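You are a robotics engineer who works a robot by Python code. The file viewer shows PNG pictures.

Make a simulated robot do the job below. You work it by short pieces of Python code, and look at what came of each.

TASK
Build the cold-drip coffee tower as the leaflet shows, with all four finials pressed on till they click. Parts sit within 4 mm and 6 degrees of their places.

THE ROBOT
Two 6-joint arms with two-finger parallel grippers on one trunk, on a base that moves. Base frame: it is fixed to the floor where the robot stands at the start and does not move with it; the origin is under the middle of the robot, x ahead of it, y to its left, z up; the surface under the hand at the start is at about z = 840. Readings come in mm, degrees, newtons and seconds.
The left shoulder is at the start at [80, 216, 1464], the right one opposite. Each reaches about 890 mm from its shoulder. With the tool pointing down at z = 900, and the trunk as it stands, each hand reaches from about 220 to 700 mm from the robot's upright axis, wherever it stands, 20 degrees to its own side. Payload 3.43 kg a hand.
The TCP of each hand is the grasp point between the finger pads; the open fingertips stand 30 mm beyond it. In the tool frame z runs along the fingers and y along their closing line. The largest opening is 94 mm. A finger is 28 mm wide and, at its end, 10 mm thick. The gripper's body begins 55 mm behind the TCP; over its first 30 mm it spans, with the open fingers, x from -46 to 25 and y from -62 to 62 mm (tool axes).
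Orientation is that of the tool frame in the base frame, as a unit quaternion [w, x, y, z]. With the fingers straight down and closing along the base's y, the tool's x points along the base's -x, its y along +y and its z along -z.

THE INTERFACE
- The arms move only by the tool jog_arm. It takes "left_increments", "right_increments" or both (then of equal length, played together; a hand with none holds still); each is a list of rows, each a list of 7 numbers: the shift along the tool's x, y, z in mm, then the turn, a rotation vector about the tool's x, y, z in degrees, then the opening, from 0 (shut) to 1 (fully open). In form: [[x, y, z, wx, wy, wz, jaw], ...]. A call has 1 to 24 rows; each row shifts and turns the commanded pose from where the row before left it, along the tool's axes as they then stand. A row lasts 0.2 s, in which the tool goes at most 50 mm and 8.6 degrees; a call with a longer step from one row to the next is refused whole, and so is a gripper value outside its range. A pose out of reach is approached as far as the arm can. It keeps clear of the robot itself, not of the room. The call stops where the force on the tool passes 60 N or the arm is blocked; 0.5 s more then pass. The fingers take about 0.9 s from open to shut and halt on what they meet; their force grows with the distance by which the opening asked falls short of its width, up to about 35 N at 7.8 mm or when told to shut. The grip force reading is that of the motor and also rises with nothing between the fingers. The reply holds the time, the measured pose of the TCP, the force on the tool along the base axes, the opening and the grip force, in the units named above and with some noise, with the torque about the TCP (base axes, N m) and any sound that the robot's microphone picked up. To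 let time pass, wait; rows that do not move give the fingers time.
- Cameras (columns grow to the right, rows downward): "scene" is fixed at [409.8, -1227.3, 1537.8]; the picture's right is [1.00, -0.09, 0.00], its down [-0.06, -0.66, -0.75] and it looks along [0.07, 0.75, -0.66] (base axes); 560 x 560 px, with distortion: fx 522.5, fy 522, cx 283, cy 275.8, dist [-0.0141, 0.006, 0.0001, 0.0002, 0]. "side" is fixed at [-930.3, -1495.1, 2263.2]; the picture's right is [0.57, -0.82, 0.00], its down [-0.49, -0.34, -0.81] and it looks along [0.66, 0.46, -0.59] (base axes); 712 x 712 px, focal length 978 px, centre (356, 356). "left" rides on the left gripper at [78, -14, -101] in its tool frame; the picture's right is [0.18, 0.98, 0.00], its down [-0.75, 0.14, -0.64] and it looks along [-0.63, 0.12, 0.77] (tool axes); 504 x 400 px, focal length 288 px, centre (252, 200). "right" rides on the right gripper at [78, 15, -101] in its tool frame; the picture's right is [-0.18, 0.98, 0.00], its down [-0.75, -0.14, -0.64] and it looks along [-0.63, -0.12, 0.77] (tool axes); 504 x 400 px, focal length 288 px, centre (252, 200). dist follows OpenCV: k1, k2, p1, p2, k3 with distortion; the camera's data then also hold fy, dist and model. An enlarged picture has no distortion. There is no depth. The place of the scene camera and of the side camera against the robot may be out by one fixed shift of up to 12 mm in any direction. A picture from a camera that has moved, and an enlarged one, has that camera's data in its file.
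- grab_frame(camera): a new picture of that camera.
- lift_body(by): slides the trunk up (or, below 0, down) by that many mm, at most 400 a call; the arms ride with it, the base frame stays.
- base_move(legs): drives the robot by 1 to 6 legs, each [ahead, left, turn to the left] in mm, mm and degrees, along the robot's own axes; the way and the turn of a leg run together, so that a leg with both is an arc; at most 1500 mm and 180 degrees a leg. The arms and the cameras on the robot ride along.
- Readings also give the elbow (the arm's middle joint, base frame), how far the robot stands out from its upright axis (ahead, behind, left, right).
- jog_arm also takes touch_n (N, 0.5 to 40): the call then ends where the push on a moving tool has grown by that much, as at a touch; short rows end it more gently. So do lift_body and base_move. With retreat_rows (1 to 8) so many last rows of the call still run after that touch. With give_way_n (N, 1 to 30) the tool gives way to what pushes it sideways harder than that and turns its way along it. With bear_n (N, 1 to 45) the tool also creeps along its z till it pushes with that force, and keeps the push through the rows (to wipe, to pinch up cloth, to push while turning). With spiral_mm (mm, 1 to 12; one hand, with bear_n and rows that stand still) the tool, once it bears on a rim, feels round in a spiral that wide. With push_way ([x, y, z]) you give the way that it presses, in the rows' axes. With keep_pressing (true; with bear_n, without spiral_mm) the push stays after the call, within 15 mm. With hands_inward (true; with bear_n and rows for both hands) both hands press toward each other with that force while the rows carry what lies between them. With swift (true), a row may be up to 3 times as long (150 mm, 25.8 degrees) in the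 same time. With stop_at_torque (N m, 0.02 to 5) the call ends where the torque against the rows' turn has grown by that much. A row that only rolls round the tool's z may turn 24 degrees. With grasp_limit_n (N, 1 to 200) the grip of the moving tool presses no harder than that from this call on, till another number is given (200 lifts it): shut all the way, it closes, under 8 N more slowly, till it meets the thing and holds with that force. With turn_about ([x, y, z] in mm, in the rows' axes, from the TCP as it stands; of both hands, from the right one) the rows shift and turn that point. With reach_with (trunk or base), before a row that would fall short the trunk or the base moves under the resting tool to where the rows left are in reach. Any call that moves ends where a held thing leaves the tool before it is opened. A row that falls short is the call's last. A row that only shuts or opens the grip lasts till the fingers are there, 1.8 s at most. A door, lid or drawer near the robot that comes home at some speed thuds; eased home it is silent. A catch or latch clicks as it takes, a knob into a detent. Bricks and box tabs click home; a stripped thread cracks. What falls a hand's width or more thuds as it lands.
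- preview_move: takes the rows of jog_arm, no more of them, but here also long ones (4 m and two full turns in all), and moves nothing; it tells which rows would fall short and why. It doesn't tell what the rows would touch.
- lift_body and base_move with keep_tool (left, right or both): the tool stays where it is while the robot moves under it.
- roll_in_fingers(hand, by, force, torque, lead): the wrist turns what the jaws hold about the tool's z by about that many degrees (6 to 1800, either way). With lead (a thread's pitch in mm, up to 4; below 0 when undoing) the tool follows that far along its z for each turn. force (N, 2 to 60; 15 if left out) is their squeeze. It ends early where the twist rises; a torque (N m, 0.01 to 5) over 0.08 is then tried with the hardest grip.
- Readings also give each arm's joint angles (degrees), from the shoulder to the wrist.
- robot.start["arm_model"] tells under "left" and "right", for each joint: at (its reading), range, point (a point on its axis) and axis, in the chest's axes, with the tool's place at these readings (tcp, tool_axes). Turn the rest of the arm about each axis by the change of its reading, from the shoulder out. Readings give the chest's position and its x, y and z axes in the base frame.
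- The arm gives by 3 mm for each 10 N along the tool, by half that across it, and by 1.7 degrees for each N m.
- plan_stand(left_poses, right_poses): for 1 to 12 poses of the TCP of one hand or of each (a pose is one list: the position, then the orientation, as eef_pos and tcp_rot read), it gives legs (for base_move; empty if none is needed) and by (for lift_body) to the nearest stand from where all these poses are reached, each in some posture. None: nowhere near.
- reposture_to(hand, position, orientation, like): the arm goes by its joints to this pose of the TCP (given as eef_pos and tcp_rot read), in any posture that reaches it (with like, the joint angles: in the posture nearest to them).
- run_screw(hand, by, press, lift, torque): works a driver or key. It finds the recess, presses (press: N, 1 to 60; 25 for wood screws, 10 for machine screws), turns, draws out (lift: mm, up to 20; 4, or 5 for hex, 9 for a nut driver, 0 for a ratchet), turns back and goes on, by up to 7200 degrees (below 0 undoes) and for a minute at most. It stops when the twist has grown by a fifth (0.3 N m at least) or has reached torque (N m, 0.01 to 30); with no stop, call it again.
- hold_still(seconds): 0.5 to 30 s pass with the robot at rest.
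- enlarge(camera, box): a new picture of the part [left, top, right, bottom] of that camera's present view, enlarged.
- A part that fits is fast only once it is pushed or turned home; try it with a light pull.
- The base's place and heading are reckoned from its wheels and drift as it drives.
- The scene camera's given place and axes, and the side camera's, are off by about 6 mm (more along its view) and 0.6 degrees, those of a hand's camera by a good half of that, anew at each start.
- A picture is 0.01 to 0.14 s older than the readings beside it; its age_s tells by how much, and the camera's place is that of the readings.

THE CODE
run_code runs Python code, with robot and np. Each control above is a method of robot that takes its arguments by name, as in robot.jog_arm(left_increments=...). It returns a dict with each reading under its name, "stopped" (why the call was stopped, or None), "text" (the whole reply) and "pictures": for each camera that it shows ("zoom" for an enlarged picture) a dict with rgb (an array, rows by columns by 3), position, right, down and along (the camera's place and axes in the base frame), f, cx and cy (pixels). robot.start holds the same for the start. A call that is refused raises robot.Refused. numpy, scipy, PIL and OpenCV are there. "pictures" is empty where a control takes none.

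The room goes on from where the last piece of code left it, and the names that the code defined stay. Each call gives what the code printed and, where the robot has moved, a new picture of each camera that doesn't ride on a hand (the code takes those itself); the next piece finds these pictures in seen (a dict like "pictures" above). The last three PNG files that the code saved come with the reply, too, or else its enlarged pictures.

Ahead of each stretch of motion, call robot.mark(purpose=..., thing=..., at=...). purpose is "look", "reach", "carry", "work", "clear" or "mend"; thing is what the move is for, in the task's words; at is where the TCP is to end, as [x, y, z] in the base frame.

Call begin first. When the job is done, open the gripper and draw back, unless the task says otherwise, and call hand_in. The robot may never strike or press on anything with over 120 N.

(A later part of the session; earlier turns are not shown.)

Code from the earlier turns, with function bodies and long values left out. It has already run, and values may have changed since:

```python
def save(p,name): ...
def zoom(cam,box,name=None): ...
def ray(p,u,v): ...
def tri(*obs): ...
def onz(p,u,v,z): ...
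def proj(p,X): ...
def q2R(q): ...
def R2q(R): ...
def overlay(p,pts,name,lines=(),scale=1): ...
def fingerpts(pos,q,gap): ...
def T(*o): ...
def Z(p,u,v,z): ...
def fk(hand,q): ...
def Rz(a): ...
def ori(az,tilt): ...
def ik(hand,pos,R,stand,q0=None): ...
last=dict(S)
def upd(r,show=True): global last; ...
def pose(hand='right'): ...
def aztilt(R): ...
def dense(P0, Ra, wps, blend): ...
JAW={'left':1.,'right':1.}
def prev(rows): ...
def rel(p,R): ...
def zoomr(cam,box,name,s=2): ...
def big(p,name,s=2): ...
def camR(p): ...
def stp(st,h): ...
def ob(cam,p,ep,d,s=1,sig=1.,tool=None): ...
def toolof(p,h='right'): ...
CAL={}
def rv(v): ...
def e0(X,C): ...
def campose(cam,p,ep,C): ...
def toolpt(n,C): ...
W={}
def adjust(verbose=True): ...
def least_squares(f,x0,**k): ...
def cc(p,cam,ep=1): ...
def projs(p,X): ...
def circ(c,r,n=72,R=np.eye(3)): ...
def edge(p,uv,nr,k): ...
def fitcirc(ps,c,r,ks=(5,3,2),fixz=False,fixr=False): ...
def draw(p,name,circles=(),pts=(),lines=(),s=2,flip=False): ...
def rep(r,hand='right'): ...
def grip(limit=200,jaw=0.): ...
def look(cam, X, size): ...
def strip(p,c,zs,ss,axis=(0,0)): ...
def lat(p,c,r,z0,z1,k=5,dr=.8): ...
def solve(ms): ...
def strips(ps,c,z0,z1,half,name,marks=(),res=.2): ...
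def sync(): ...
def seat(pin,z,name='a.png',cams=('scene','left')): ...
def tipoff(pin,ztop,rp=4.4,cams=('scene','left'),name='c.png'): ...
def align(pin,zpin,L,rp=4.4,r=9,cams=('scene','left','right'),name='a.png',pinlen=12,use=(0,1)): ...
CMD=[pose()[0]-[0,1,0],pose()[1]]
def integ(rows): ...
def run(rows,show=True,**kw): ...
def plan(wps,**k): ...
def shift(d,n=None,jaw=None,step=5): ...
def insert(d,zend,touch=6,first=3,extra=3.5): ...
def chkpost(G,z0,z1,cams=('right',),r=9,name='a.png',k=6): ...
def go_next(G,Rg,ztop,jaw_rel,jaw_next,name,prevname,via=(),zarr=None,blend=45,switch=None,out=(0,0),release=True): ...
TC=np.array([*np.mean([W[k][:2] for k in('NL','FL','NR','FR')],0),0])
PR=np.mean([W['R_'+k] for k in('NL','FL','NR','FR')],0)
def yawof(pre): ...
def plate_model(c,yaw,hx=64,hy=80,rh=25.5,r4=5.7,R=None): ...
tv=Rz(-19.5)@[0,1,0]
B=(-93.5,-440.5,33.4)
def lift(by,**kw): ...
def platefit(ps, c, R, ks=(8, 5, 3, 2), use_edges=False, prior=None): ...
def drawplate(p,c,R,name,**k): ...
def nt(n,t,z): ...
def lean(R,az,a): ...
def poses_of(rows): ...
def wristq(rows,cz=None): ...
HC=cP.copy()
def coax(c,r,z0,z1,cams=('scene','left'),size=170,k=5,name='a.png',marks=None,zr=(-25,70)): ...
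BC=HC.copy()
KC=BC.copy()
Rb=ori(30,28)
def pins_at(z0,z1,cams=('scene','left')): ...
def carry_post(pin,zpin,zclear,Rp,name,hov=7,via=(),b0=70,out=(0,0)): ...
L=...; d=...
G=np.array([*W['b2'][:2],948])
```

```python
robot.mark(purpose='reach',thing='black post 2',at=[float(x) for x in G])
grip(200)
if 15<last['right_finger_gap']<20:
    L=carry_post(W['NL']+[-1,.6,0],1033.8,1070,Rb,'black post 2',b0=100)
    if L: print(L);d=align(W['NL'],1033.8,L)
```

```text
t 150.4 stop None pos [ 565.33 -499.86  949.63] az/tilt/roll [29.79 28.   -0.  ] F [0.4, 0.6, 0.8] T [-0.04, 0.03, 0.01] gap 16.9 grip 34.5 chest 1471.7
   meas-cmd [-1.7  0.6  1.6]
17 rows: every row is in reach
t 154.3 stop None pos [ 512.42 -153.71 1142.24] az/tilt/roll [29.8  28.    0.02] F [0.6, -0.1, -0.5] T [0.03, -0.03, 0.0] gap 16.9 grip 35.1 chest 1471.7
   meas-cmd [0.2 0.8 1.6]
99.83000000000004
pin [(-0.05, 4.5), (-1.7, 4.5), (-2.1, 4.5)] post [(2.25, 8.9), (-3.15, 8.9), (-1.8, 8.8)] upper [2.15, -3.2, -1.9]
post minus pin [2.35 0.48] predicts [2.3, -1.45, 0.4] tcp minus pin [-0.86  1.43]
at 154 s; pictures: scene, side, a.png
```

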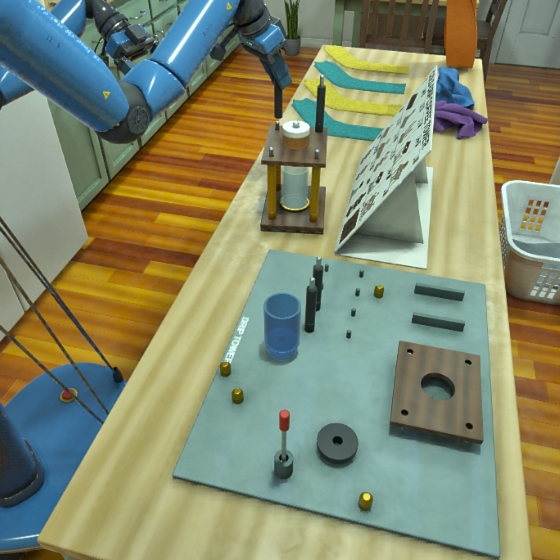

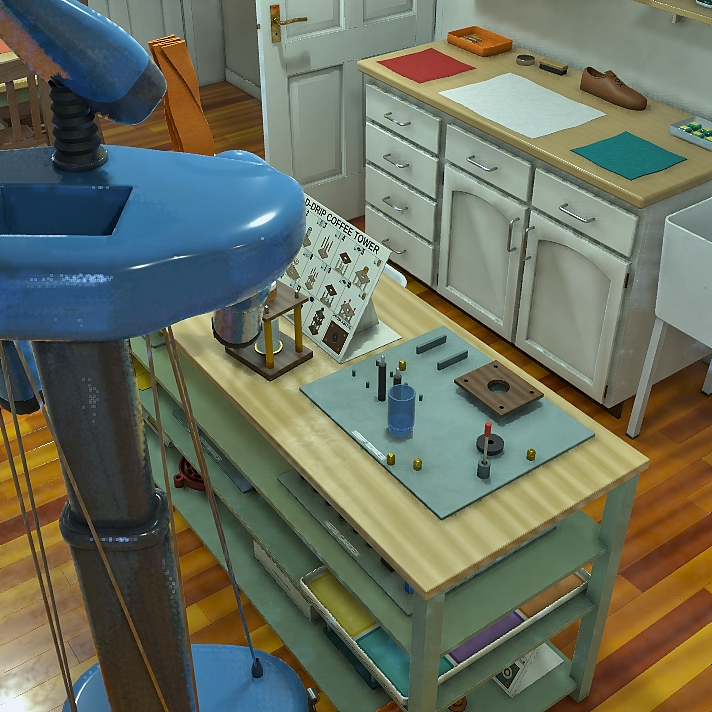

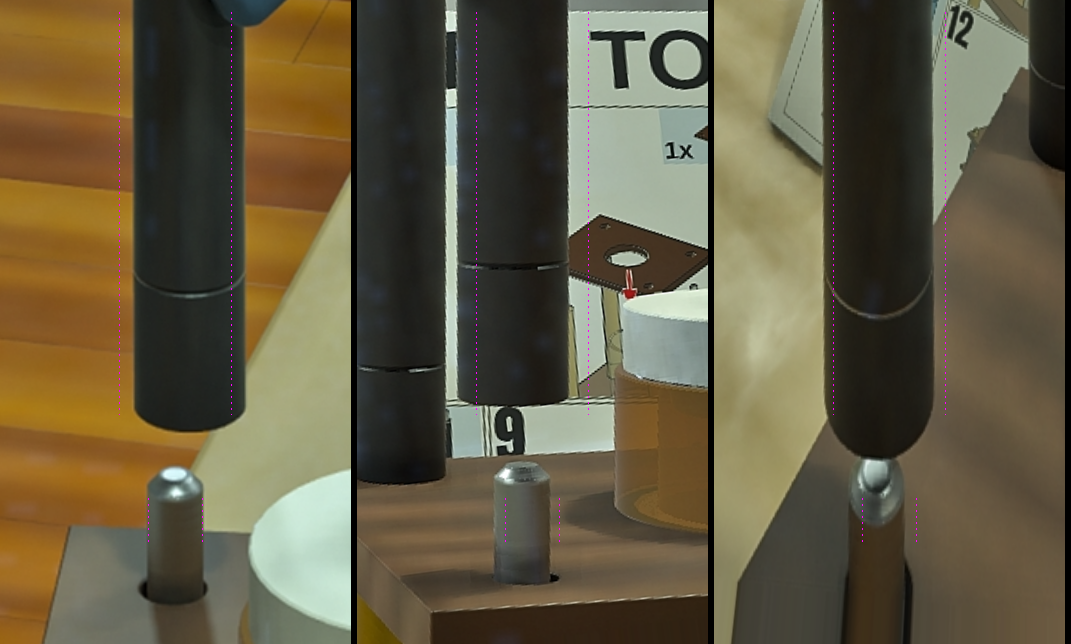

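```python
insert(d,1015.3+L,touch=5,first=4,extra=3);print('foot z',pose()[0][2]-L)
seat(W['NL'],1015.5);
```

```text
t 156.7 stop stopped in row 8 (right hand): the force on the tool changed by as much as was asked; the commanded pose now lies on the row's line, as far along as the tool got pos [ 510.83 -155.21 1114.06] az/tilt/roll [29.81 28.01  0.  ] F [-0.2, 0.1, 0.5] T [0.0, 0.05, -0.01] gap 16.9 grip 34.9 chest 1471.7
   ["stopped in row 8 (right hand): the force on the tool changed by as much as was asked; the commanded pose now lies on the row's line, as far along as the tool got"]
   meas-cmd [ 0.9 -0.4  3.1]
foot z 1014.2299999999999
at 157 s; pictures: scene, side, a.png
```

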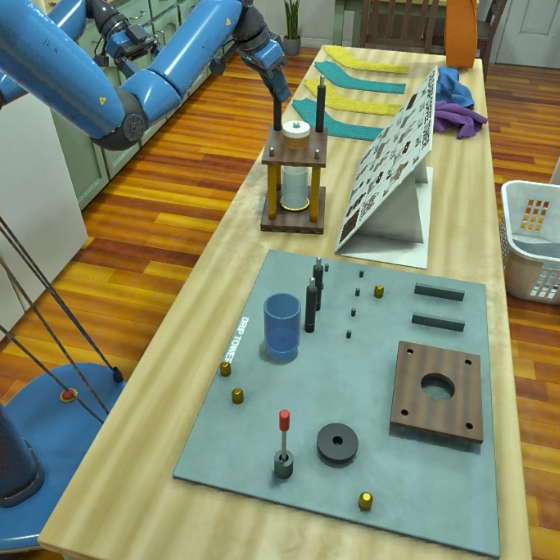

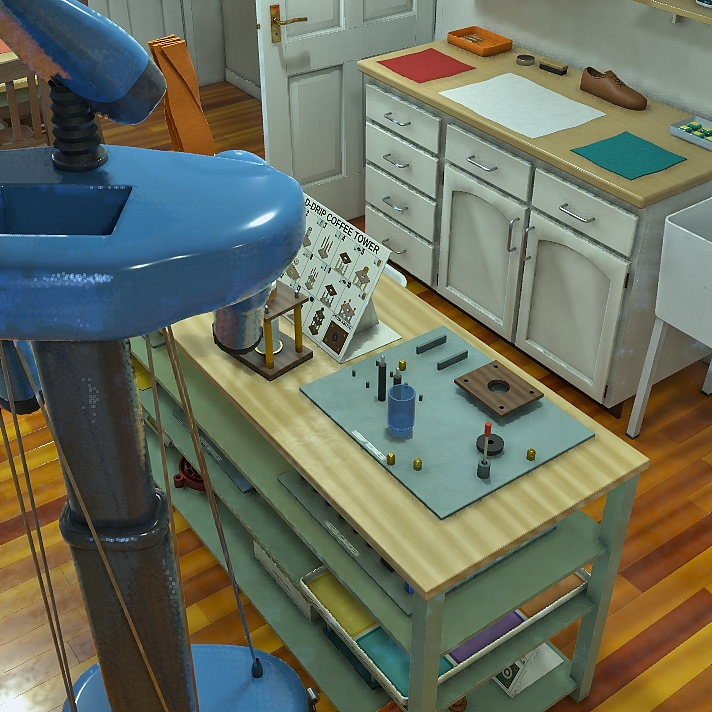

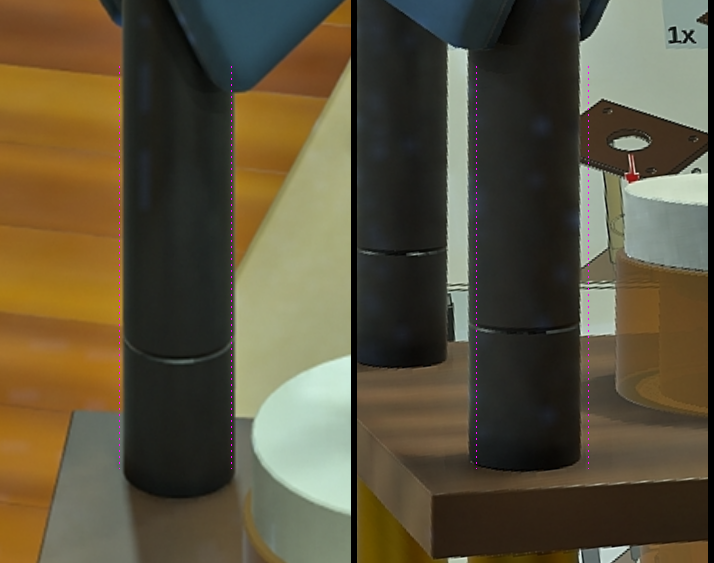

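```python
G=np.array([*W['b3'][:2],948])
go_next(G,Rb,1200,.47,.47,'black post 3','black post 2',zarr=1075,blend=[25,60],out=(-8,-5))
ms=chkpost(G,885,910)
tipoff(W['NL'],1139);
```

```text
t 157.4 stop None pos [ 510.92 -155.07 1113.64] az/tilt/roll [29.81 27.89  0.08] F [-0.7, -0.1, -1.0] T [0.02, 0.01, 0.01] gap 44.1 grip 0.0 chest 1471.7
   meas-cmd [ 0.5 -0.1 -0.4]
18 rows: every row is in reach
t 161.3 stop None pos [ 550.11 -553.48  949.15] az/tilt/roll [29.77 27.94  0.02] F [-0.6, 0.1, -0.6] T [-0.03, 0.02, 0.0] gap 44.1 grip 0.0 chest 1471.7
   meas-cmd [ 1.  -0.6  1.1]
post lateral, radius [(-1.05, 8.9)] hand lateral [1.0]
tip [(-0.1, 4.5), (-1.15, 4.5)] [0.01 1.27]
at 161 s; pictures: scene, side, a.png, c.png
```

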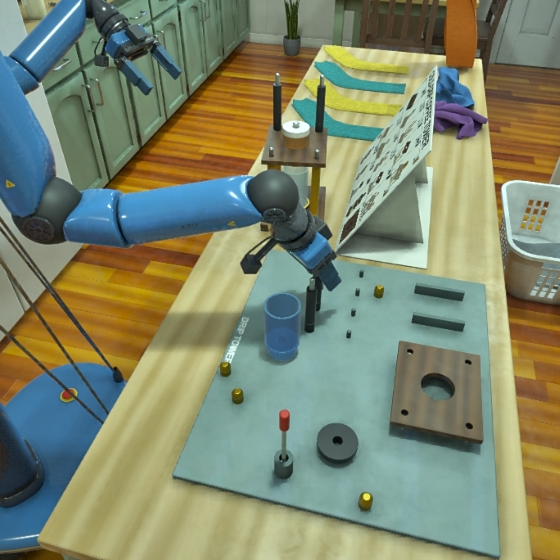

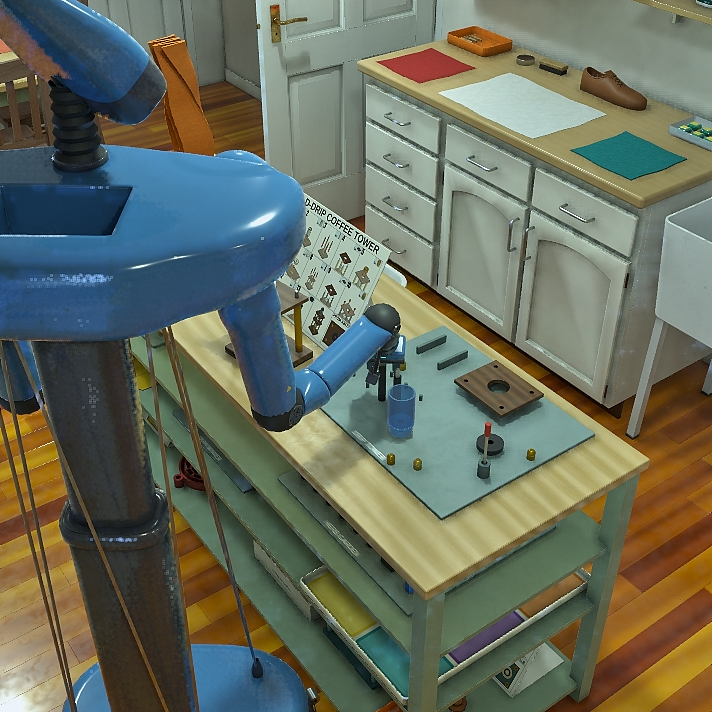

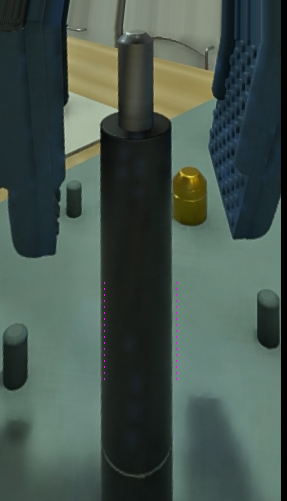

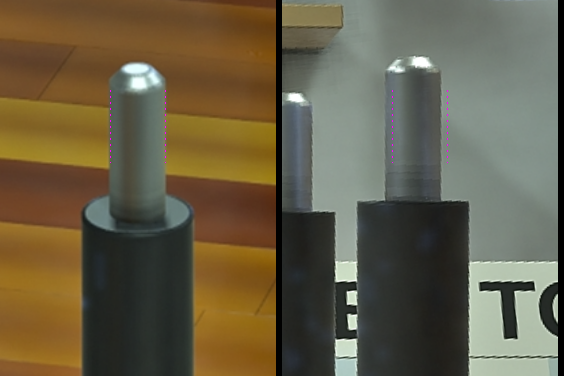

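```python
def reframe(DW):
    DW=np.array([*DW,0.]);CAL['odo']=CAL['odo']+DW
    for k in W: W[k]=W[k]+DW
    for v in (TC,PR,BC,KC,HC): v+=DW
def centre_grip(ms,G,limit=200):
    e=ms[0][1];dl=ms[0][0]-(pose()[0]-G)[:2]@e
    if abs(dl)>1: return run(shift([*(dl*e),0],n=1,jaw=JAW['right']-.12)+[[0,0,0,0,0,0,0]],grasp_limit_n=limit)
    return grip(limit)
robot.mark(purpose='reach',thing='black post 3',at=[float(x) for x in G])
centre_grip(ms,G);reframe((0,1.1))
if 15<last['right_finger_gap']<20:
    L=carry_post(W['FR']+[-.5,0,0],1033.8,1048,Rb,'black post 3',b0=90)
    if L: print(L);d=align(W['FR'],1033.8,L)
```

```text
t 162.3 stop None pos [ 548.69 -550.69  948.72] az/tilt/roll [29.69 27.96 -0.04] F [0.3, -0.3, 1.1] T [0.02, 0.04, -0.01] gap 17.2 grip 34.8 chest 1471.7
   meas-cmd [0.1 0.4 0.4]
15 rows: every row is in reach
t 165.7 stop None pos [ 581.11 -287.03 1139.01] az/tilt/roll [30.16 28.04 -0.16] F [0.7, 0.0, -0.6] T [0.01, -0.01, -0.04] gap 17.2 grip 35.2 chest 1471.7
   meas-cmd [-0.1  1.1 -0.7]
98.92000000000007
pin [(0.1, 4.5), (-0.25, 4.5), (1.95, 4.5)] post [(-1.0, 8.8), (-1.2, 8.9), (-0.0, 9.0)] upper [-0.85, -1.25, -0.05]
post minus pin [-0.81  1.73] predicts [-1.1, -0.95, -1.91] tcp minus pin [-0.61  1.09]
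at 166 s; pictures: scene, side, a.png
```

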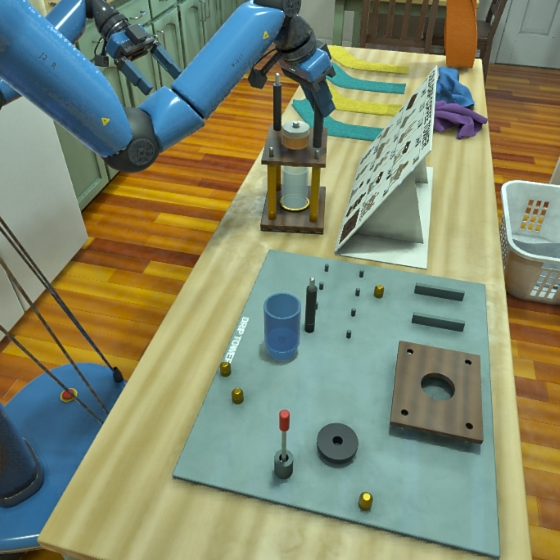

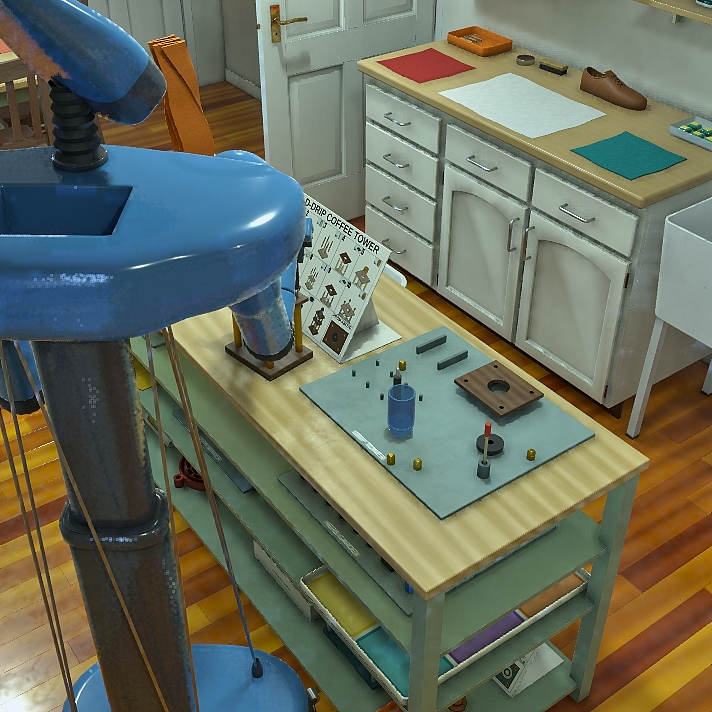

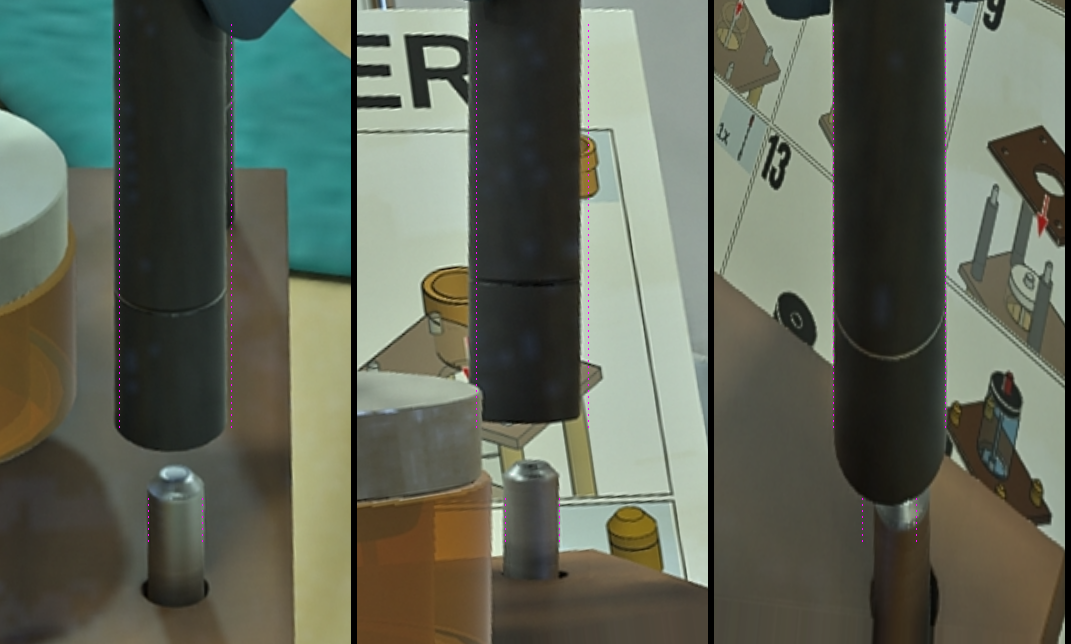

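```python
insert(d,1015.0+L,touch=5,first=3,extra=3);print('foot z',pose()[0][2]-L)
seat(W['FR'],1015.5);
```

```text
t 167.8 stop None pos [ 581.58 -289.09 1114.06] az/tilt/roll [30.07 28.14 -0.17] F [0.8, 0.0, 3.7] T [0.05, 0.01, -0.02] gap 17.2 grip 35.1 chest 1471.7
   meas-cmd [-0.4  0.5  2.6]
foot z 1015.1399999999999
at 168 s; pictures: scene, side, a.png
```

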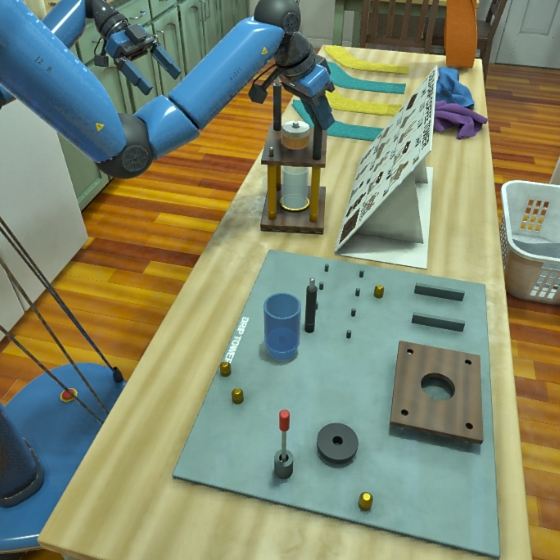

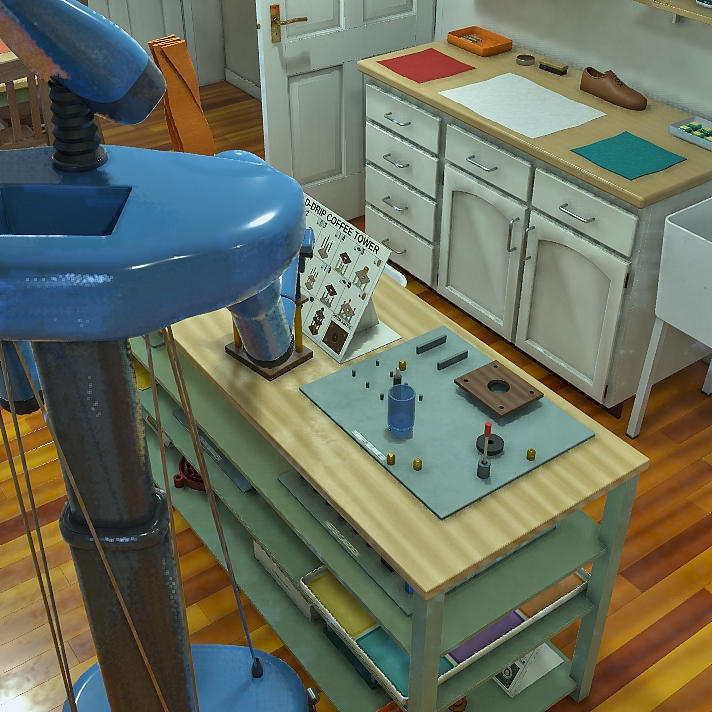

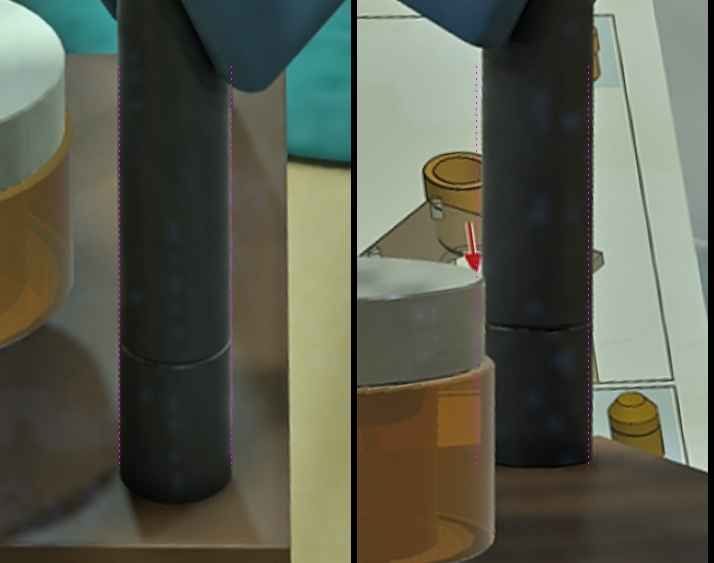

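```python
G=np.array([*W['b4'][:2],949]);Rb4=ori(22,28)
go_next(G,Rb4,1200,.47,.47,'black post 4','black post 3',zarr=1075,blend=[25,60],out=(-8,-5))
ms=chkpost(G,885,910)
tipoff(W['FR'],1139);
```

```text
t 169.4 stop None pos [ 581.97 -288.88 1113.83] az/tilt/roll [30.15 28.   -0.11] F [-0.1, -0.6, -0.8] T [0.02, 0.03, 0.0] gap 43.9 grip 0.0 chest 1472.4
   meas-cmd [0.1 0.6 1.7]
16 rows: every row is in reach
t 173.1 stop None pos [ 530.31 -603.99  948.69] az/tilt/roll [22.22 27.93 -0.03] F [0.0, 0.2, -0.4] T [-0.02, 0.02, 0.01] gap 43.9 grip 0.0 chest 1472.4
   meas-cmd [-0.7 -1.  -0.3]
post lateral, radius [(-0.7, 8.2)] hand lateral [0.8]
tip [(-0.05, 4.5), (0.45, 4.5)] [-0.13 -0.46]
at 173 s; pictures: scene, side, a.png, c.png
```

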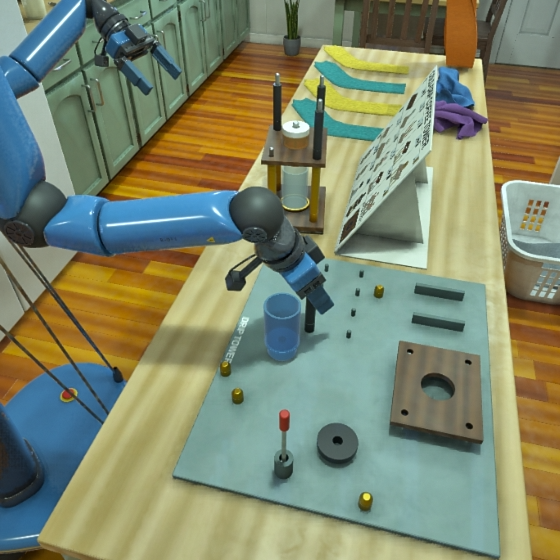

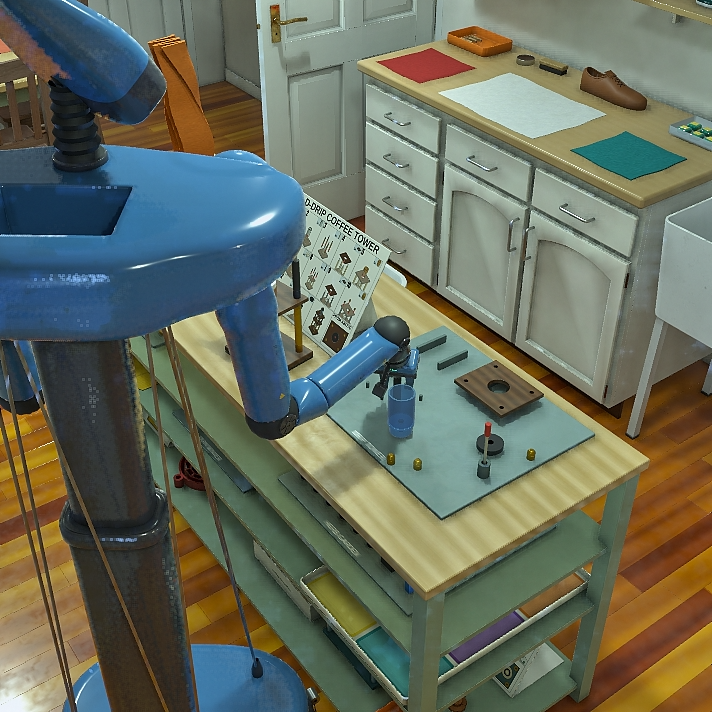

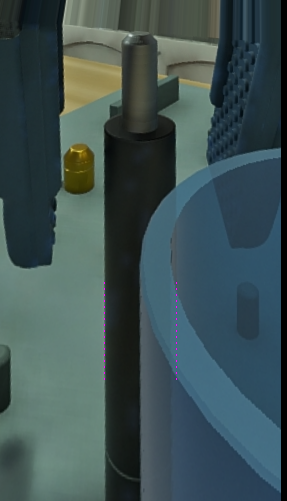

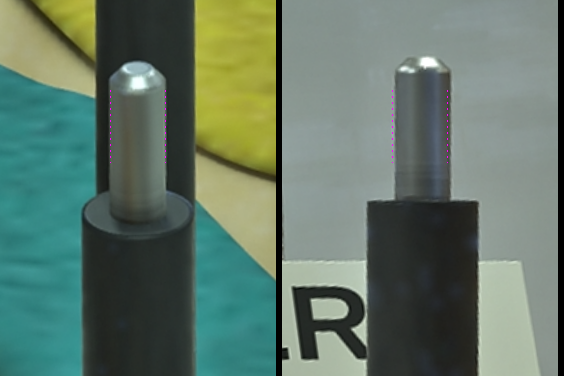

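```python
robot.mark(purpose='reach',thing='black post 4',at=[float(x) for x in G])
grip(200)
if 15<last['right_finger_gap']<20:
    P0=CMD[0].copy();L=pose()[0][2]-849.8;pin=W['NR'];tgt=np.array([pin[0],pin[1],1040.8+L])
    rows=plan([(P0+[0,0,110],None),([525,-420,1150],Rb),(tgt+[0,0,26],Rb),(tgt,Rb)],jaw=0,blend=[75,70,24])
    print(wristq(rows))
    if 'every row' in prev(rows):
        robot.mark(purpose='carry',thing='black post 4',at=[float(pin[0]),float(pin[1]),1114.])
        run(rows);d=align(W['NR'],1033.8,L)
```

```text
t 174.2 stop None pos [ 530.61 -603.9   949.18] az/tilt/roll [22.28 27.92 -0.06] F [0.6, -0.4, 0.3] T [0.01, 0.01, -0.01] gap 17.0 grip 34.9 chest 1472.4
   meas-cmd [-0.2 -0.7  0.2]
[(-78, 0.0), (-82, 0.0), (-88, 0.0), (-94, 0.0), (-99, 0.0), (-102, 0.0), (-104, 0.0), (-106, 0.0), (-108, 0.0), (-108, 0.0), (-109, 0.0), (-108, 0.0), (-107, 0.0), (-105, 0.0), (-104, 0.0)]
15 rows: every row is in reach
t 177.7 stop None pos [ 491.68 -273.07 1138.63] az/tilt/roll [29.94 27.87 -0.1 ] F [-0.4, 0.3, -0.5] T [0.03, -0.02, 0.01] gap 17.0 grip 35.0 chest 1472.4
   meas-cmd [ 0.4 -1.5 -1.5]
pin [(-0.35, 4.4), (-0.05, 4.5), (1.05, 4.2)] post [(0.8, 8.8), (-0.6, 8.9), (1.7, 8.8)] upper [0.95, -0.55, 1.65]
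post minus pin [ 1.14 -0.23] predicts [1.15, -0.56, 0.66] tcp minus pin [ 0.4  -1.49]
at 178 s; pictures: scene, side, a.png
```

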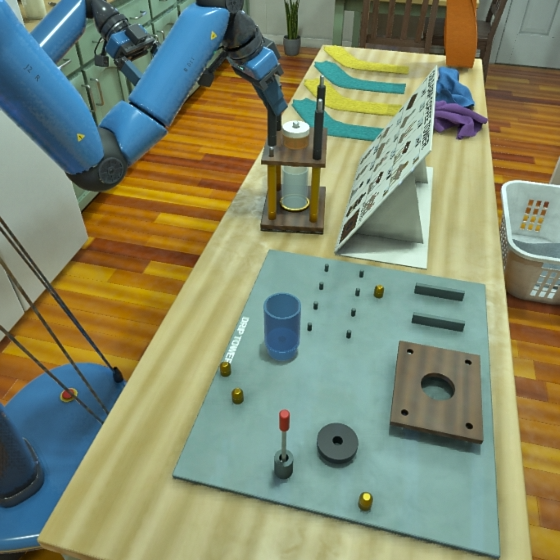

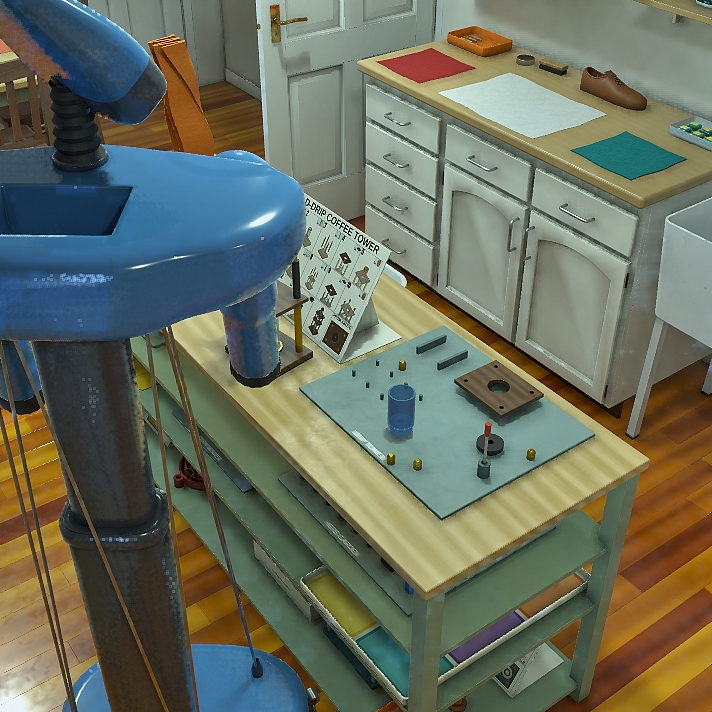

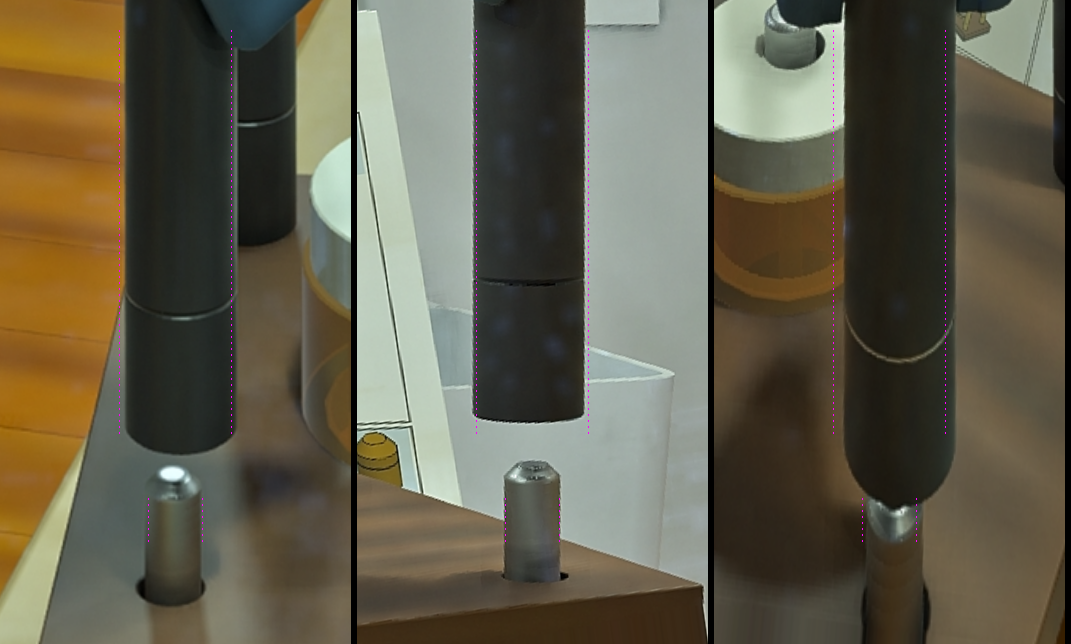

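```python
insert(d,1015.0+L,touch=5,first=3,extra=3);print('foot z',pose()[0][2]-L)
seat(W['NR'],1015.5);
```

```text
t 180.1 stop stopped in row 8 (right hand): the force on the tool changed by as much as was asked; the commanded pose now lies on the row's line, as far along as the tool got pos [ 489.66 -271.84 1113.03] az/tilt/roll [29.93 27.79 -0.17] F [0.3, 0.0, -0.3] T [0.02, 0.01, 0.0] gap 17.0 grip 34.6 chest 1472.4
   ["stopped in row 8 (right hand): the force on the tool changed by as much as was asked; the commanded pose now lies on the row's line, as far along as the tool got"]
   meas-cmd [-0.6 -0.1  0.5]
foot z 1013.65
at 180 s; pictures: scene, side, a.png
```

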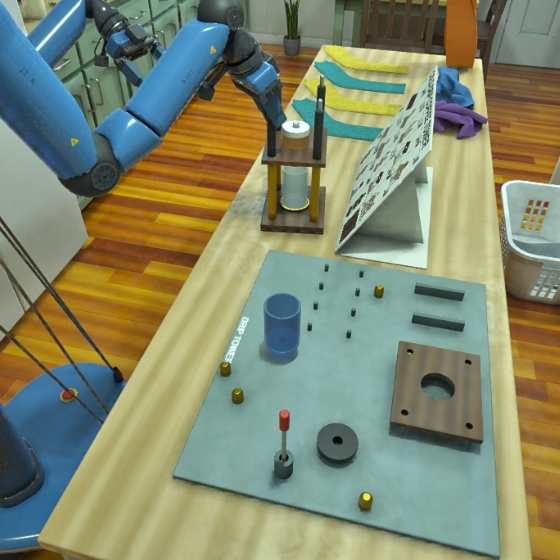

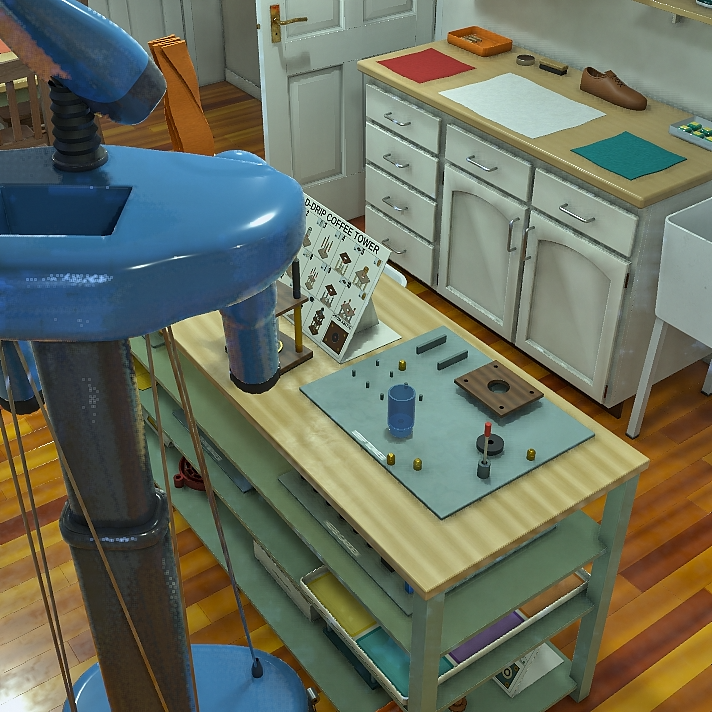

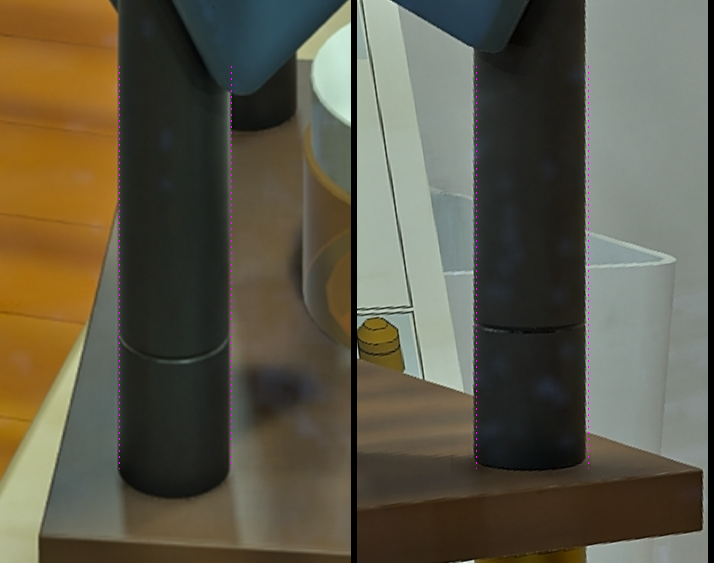

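```python
Gp=PR+50.85*tv;Gp[2]=894;Rpl=ori(-19.5,0);drop=190
print(ik('right',Gp,Rpl,(*B,1472-drop)),ik('right',[556.8,-171,1185],ori(-10.5,0),(*B,1505)))
robot.mark(purpose='clear',thing='black post 4',at=[490,-272,1190])
run([[0,0,0,0,0,0,.47]]);CMD[0][2]=pose()[0][2];P0=CMD[0].copy()
rows=plan([([P0[0]-4,P0[1]-4,1195],Rb),([600,-470,1165],ori(8,22)),(Gp+[0,0,drop+28],Rpl)],jaw=.47,blend=[25,90])
for i,r_ in enumerate(rows): r_[6]=.47 if i<6 else .77
print(wristq(rows))
if 'every row' in prev(rows):
    robot.mark(purpose='reach',thing='top shelf',at=[float(x) for x in Gp])
    run(rows)
    po=pins_at(1122,1134)
    k1=look('scene',PR,230);k2=look('side',PR,240);cP,RP=platefit([k1,k2],PR,Rz(-19.5));print(PR)
```

```text
(array([ 46.,  59.,   0.,  33.,  -0., -92.,   7.]), 0.0) (array([  -8.,   52.,    0.,   59.,    0., -111.,   52.]), 0.0)
t 180.9 stop None pos [ 489.8  -271.75 1112.66] az/tilt/roll [29.94 27.85 -0.19] F [0.4, 0.3, -0.7] T [-0.03, 0.0, -0.06] gap 44.4 grip 0.1 chest 1472.4
   meas-cmd [-0.2  0.  -0.4]
[(-101, 0.0), (-104, 0.0), (-110, 0.0), (-114, 0.0), (-114, 0.0), (-114, 0.0), (-114, 0.0), (-113, 0.0), (-112, 0.0), (-112, 0.0), (-112, 0.0), (-112, 0.0), (-110, 0.0), (-108, 0.0), (-105, 0.0), (-102, 0.0), (-99, 0.0), (-97, 0.0)]
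18 rows: every row is in reach
t 185.0 stop None pos [ 723.75 -718.7  1113.61] az/tilt/roll [-19.47   0.09   0.04] F [-0.5, -0.2, 0.8] T [0.02, -0.01, 0.0] gap 72.2 grip 0.1 chest 1472.4
   meas-cmd [0.1 0.4 1.6]
NL [-1.8, -0.15] [-1.72  0.98]
FL [-1.1, -0.65] [-0.92  1.09]
FR [3.15, 0.35] [ 2.78 -2.38]
NR [-0.9, -0.45] [-0.8   1.26]
shelf centre [ 706.8 -767.   883.3] yaw/pitch/roll [-19.6   -0.27  -0.07] res 0.25
[ 706.72158631 -767.03766272  883.33239753]
at 185 s; pictures: scene, side, 508_zoom.png, 509_zoom.png, 510_zoom.png
```

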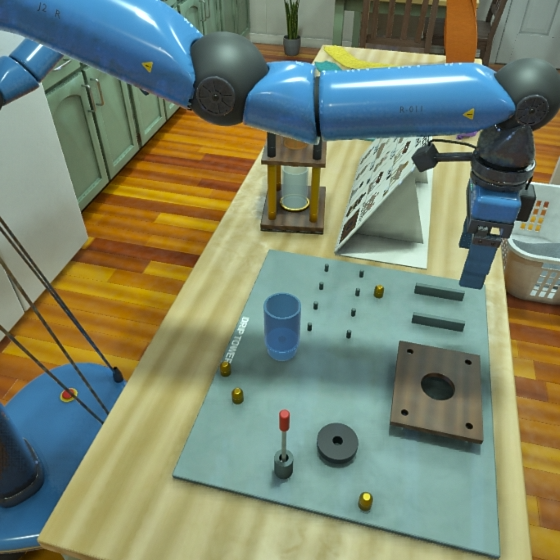

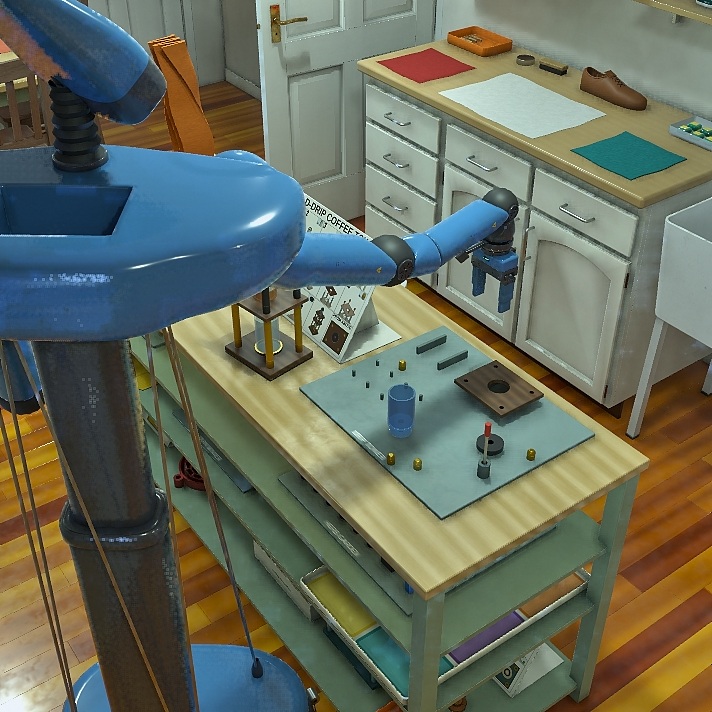

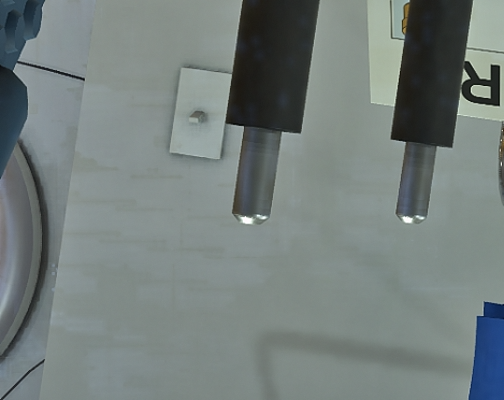

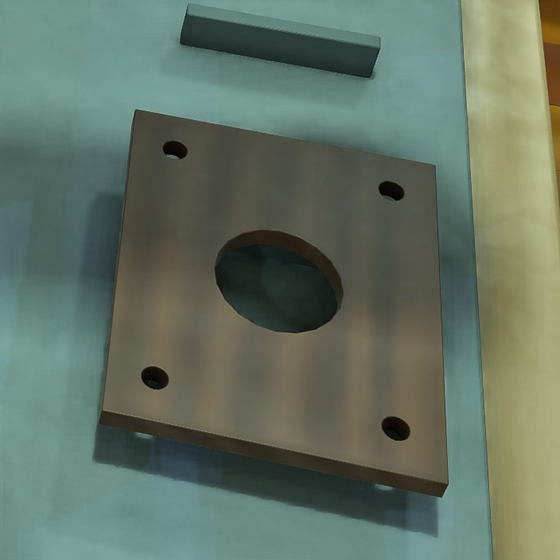

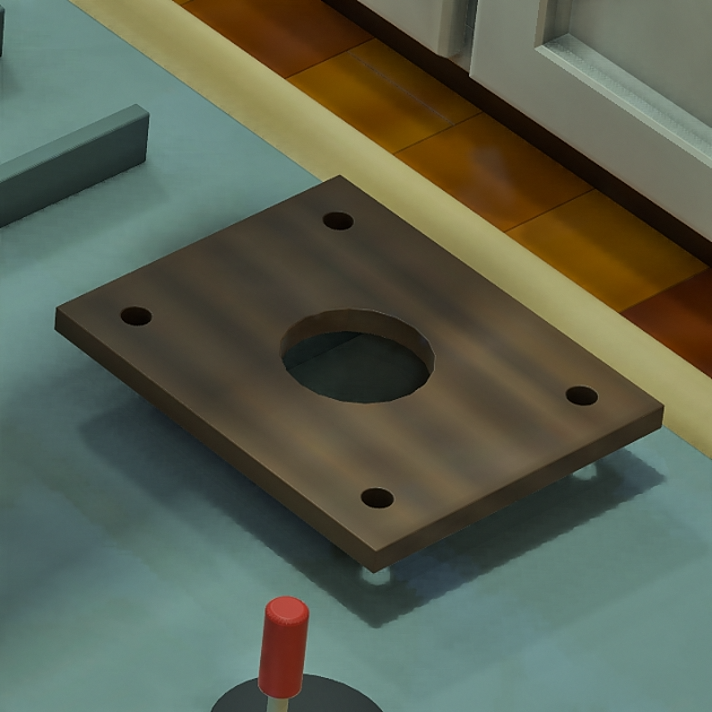

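```python
lift(-190)
kr=look('right',PR+10*tv,170)
f=fitcirc([kr],PR,25.8,ks=(9,5,3),fixz=True,fixr=True);dG=f[0][:3]+50.85*tv-pose()[0];print(f,f[0][:2]-PR[:2],'to go',dG[:2])
H4,O=plate_model(f[0][:3],-19.5,hx=65)
P,R_=pose();fp=[P+R_@np.array([x,s*(36.1+t),30]) for x in(-14,14) for s in(-1,1) for t in(0,10)]
draw(kr,'a.png',[f[0]]+[[*h,5.3] for h in H4],[[*q[:2],883.3] for q in fp],[O],flip=True)
po=pins_at(1122,1134)
```

```text
t 187.9 stop None pos [ 725.61 -717.87  924.78] az/tilt/roll [-19.43   0.11   0.01] F [0.4, 1.5, -0.5] T [0.0, -0.01, -0.03] gap 72.2 grip 0.2 chest 1283.8
   meas-cmd [1.9 1.1 2.4]
(array([ 707.71, -766.58,  883.33,   25.8 ]), 0.59) [0.98841369 0.45766272] to go [-0.92592121 -0.77668018]
NL [-0.25, -1.9] [-0.06  2.13]
FL [-0.25, -0.15] [-0.21  0.25]
FR [0.05, -3.5] [0.71 3.78]
NR [-0.4, -0.6] [-0.32  1.05]
at 188 s; pictures: scene, side, a.png
```

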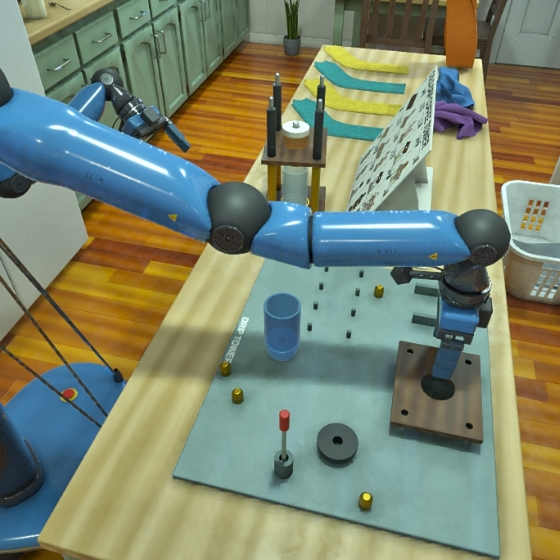

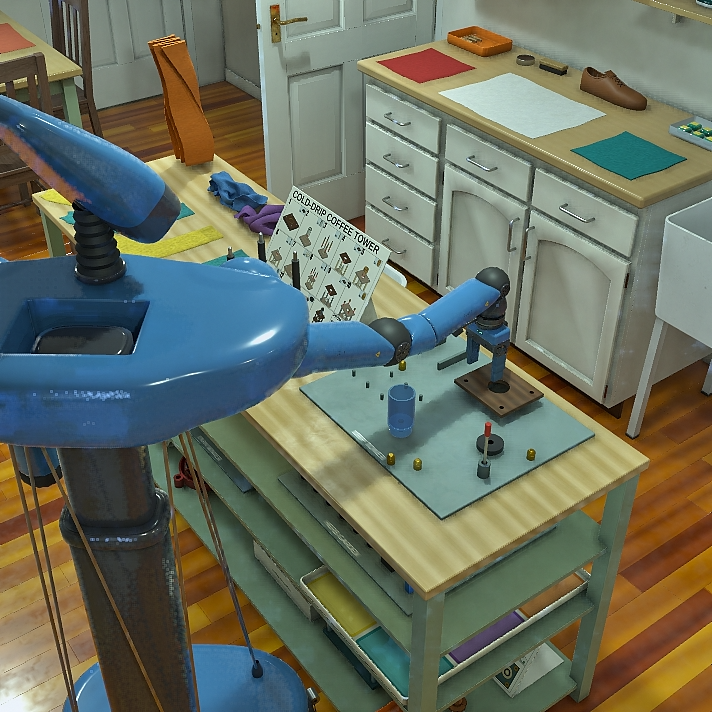

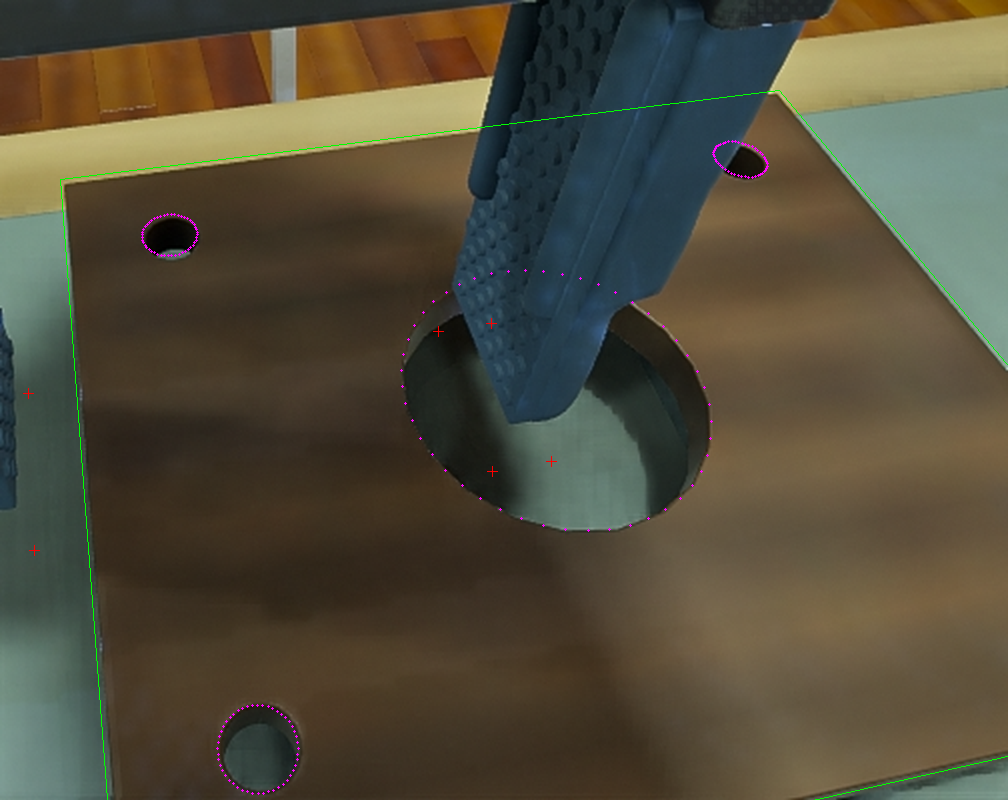

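```python
r=run(shift([dG[0],dG[1],894-pose()[0][2]],step=5),touch_n=6)
if not r['stopped']:
    grip(200);Pg,Rg_=pose();print(last['trunk travel left (down, up)'])
    if 54<last['right_finger_gap']<60:
        robot.mark(purpose='carry',thing='top shelf',at=[557,-171,1136])
        lift(min(220,last['trunk travel left (down, up)'][1]-2))
        c0=PR+[0,0,pose()[0][2]-Pg[2]]
        ks,kd=look('scene',c0,230),look('side',c0,240)
        cP,RP=platefit([ks,kd],c0,Rz(-19.6));drawplate(ks,cP,RP,'a.png',s=1);drawplate(kd,cP,RP,'b.png',s=1)
        print(cP-pose()[0])
```

```text
t 189.8 stop None pos [ 723.27 -719.39  894.6 ] az/tilt/roll [-19.45   0.01   0.09] F [0.3, 0.3, -0.5] T [0.01, 0.02, 0.02] gap 72.2 grip 0.1 chest 1283.8
   meas-cmd [-0.3 -0.1  0.6]
t 191.1 stop None pos [ 723.09 -719.11  894.2 ] az/tilt/roll [-19.46  -0.08   0.07] F [0.1, -0.5, 0.1] T [0.03, -0.05, 0.0] gap 56.4 grip 34.7 chest 1283.8
   meas-cmd [-0.4  0.2  0. ]
[-614.0, 226.0]
t 194.4 stop None pos [ 723.81 -720.24 1113.05] az/tilt/roll [-19.46  -0.04   0.18] F [0.2, -0.2, -1.6] T [0.03, -0.02, 0.0] gap 56.6 grip 35.0 chest 1502.9
   meas-cmd [ 0.4 -1.  -1.1]
shelf centre [ 706.3 -768.1 1102.2] yaw/pitch/roll [-19.16  -0.33   0.12] res 0.25
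[-17.46579245 -47.8391912  -10.84472051]
at 194 s; pictures: scene, side, a.png, b.png
```

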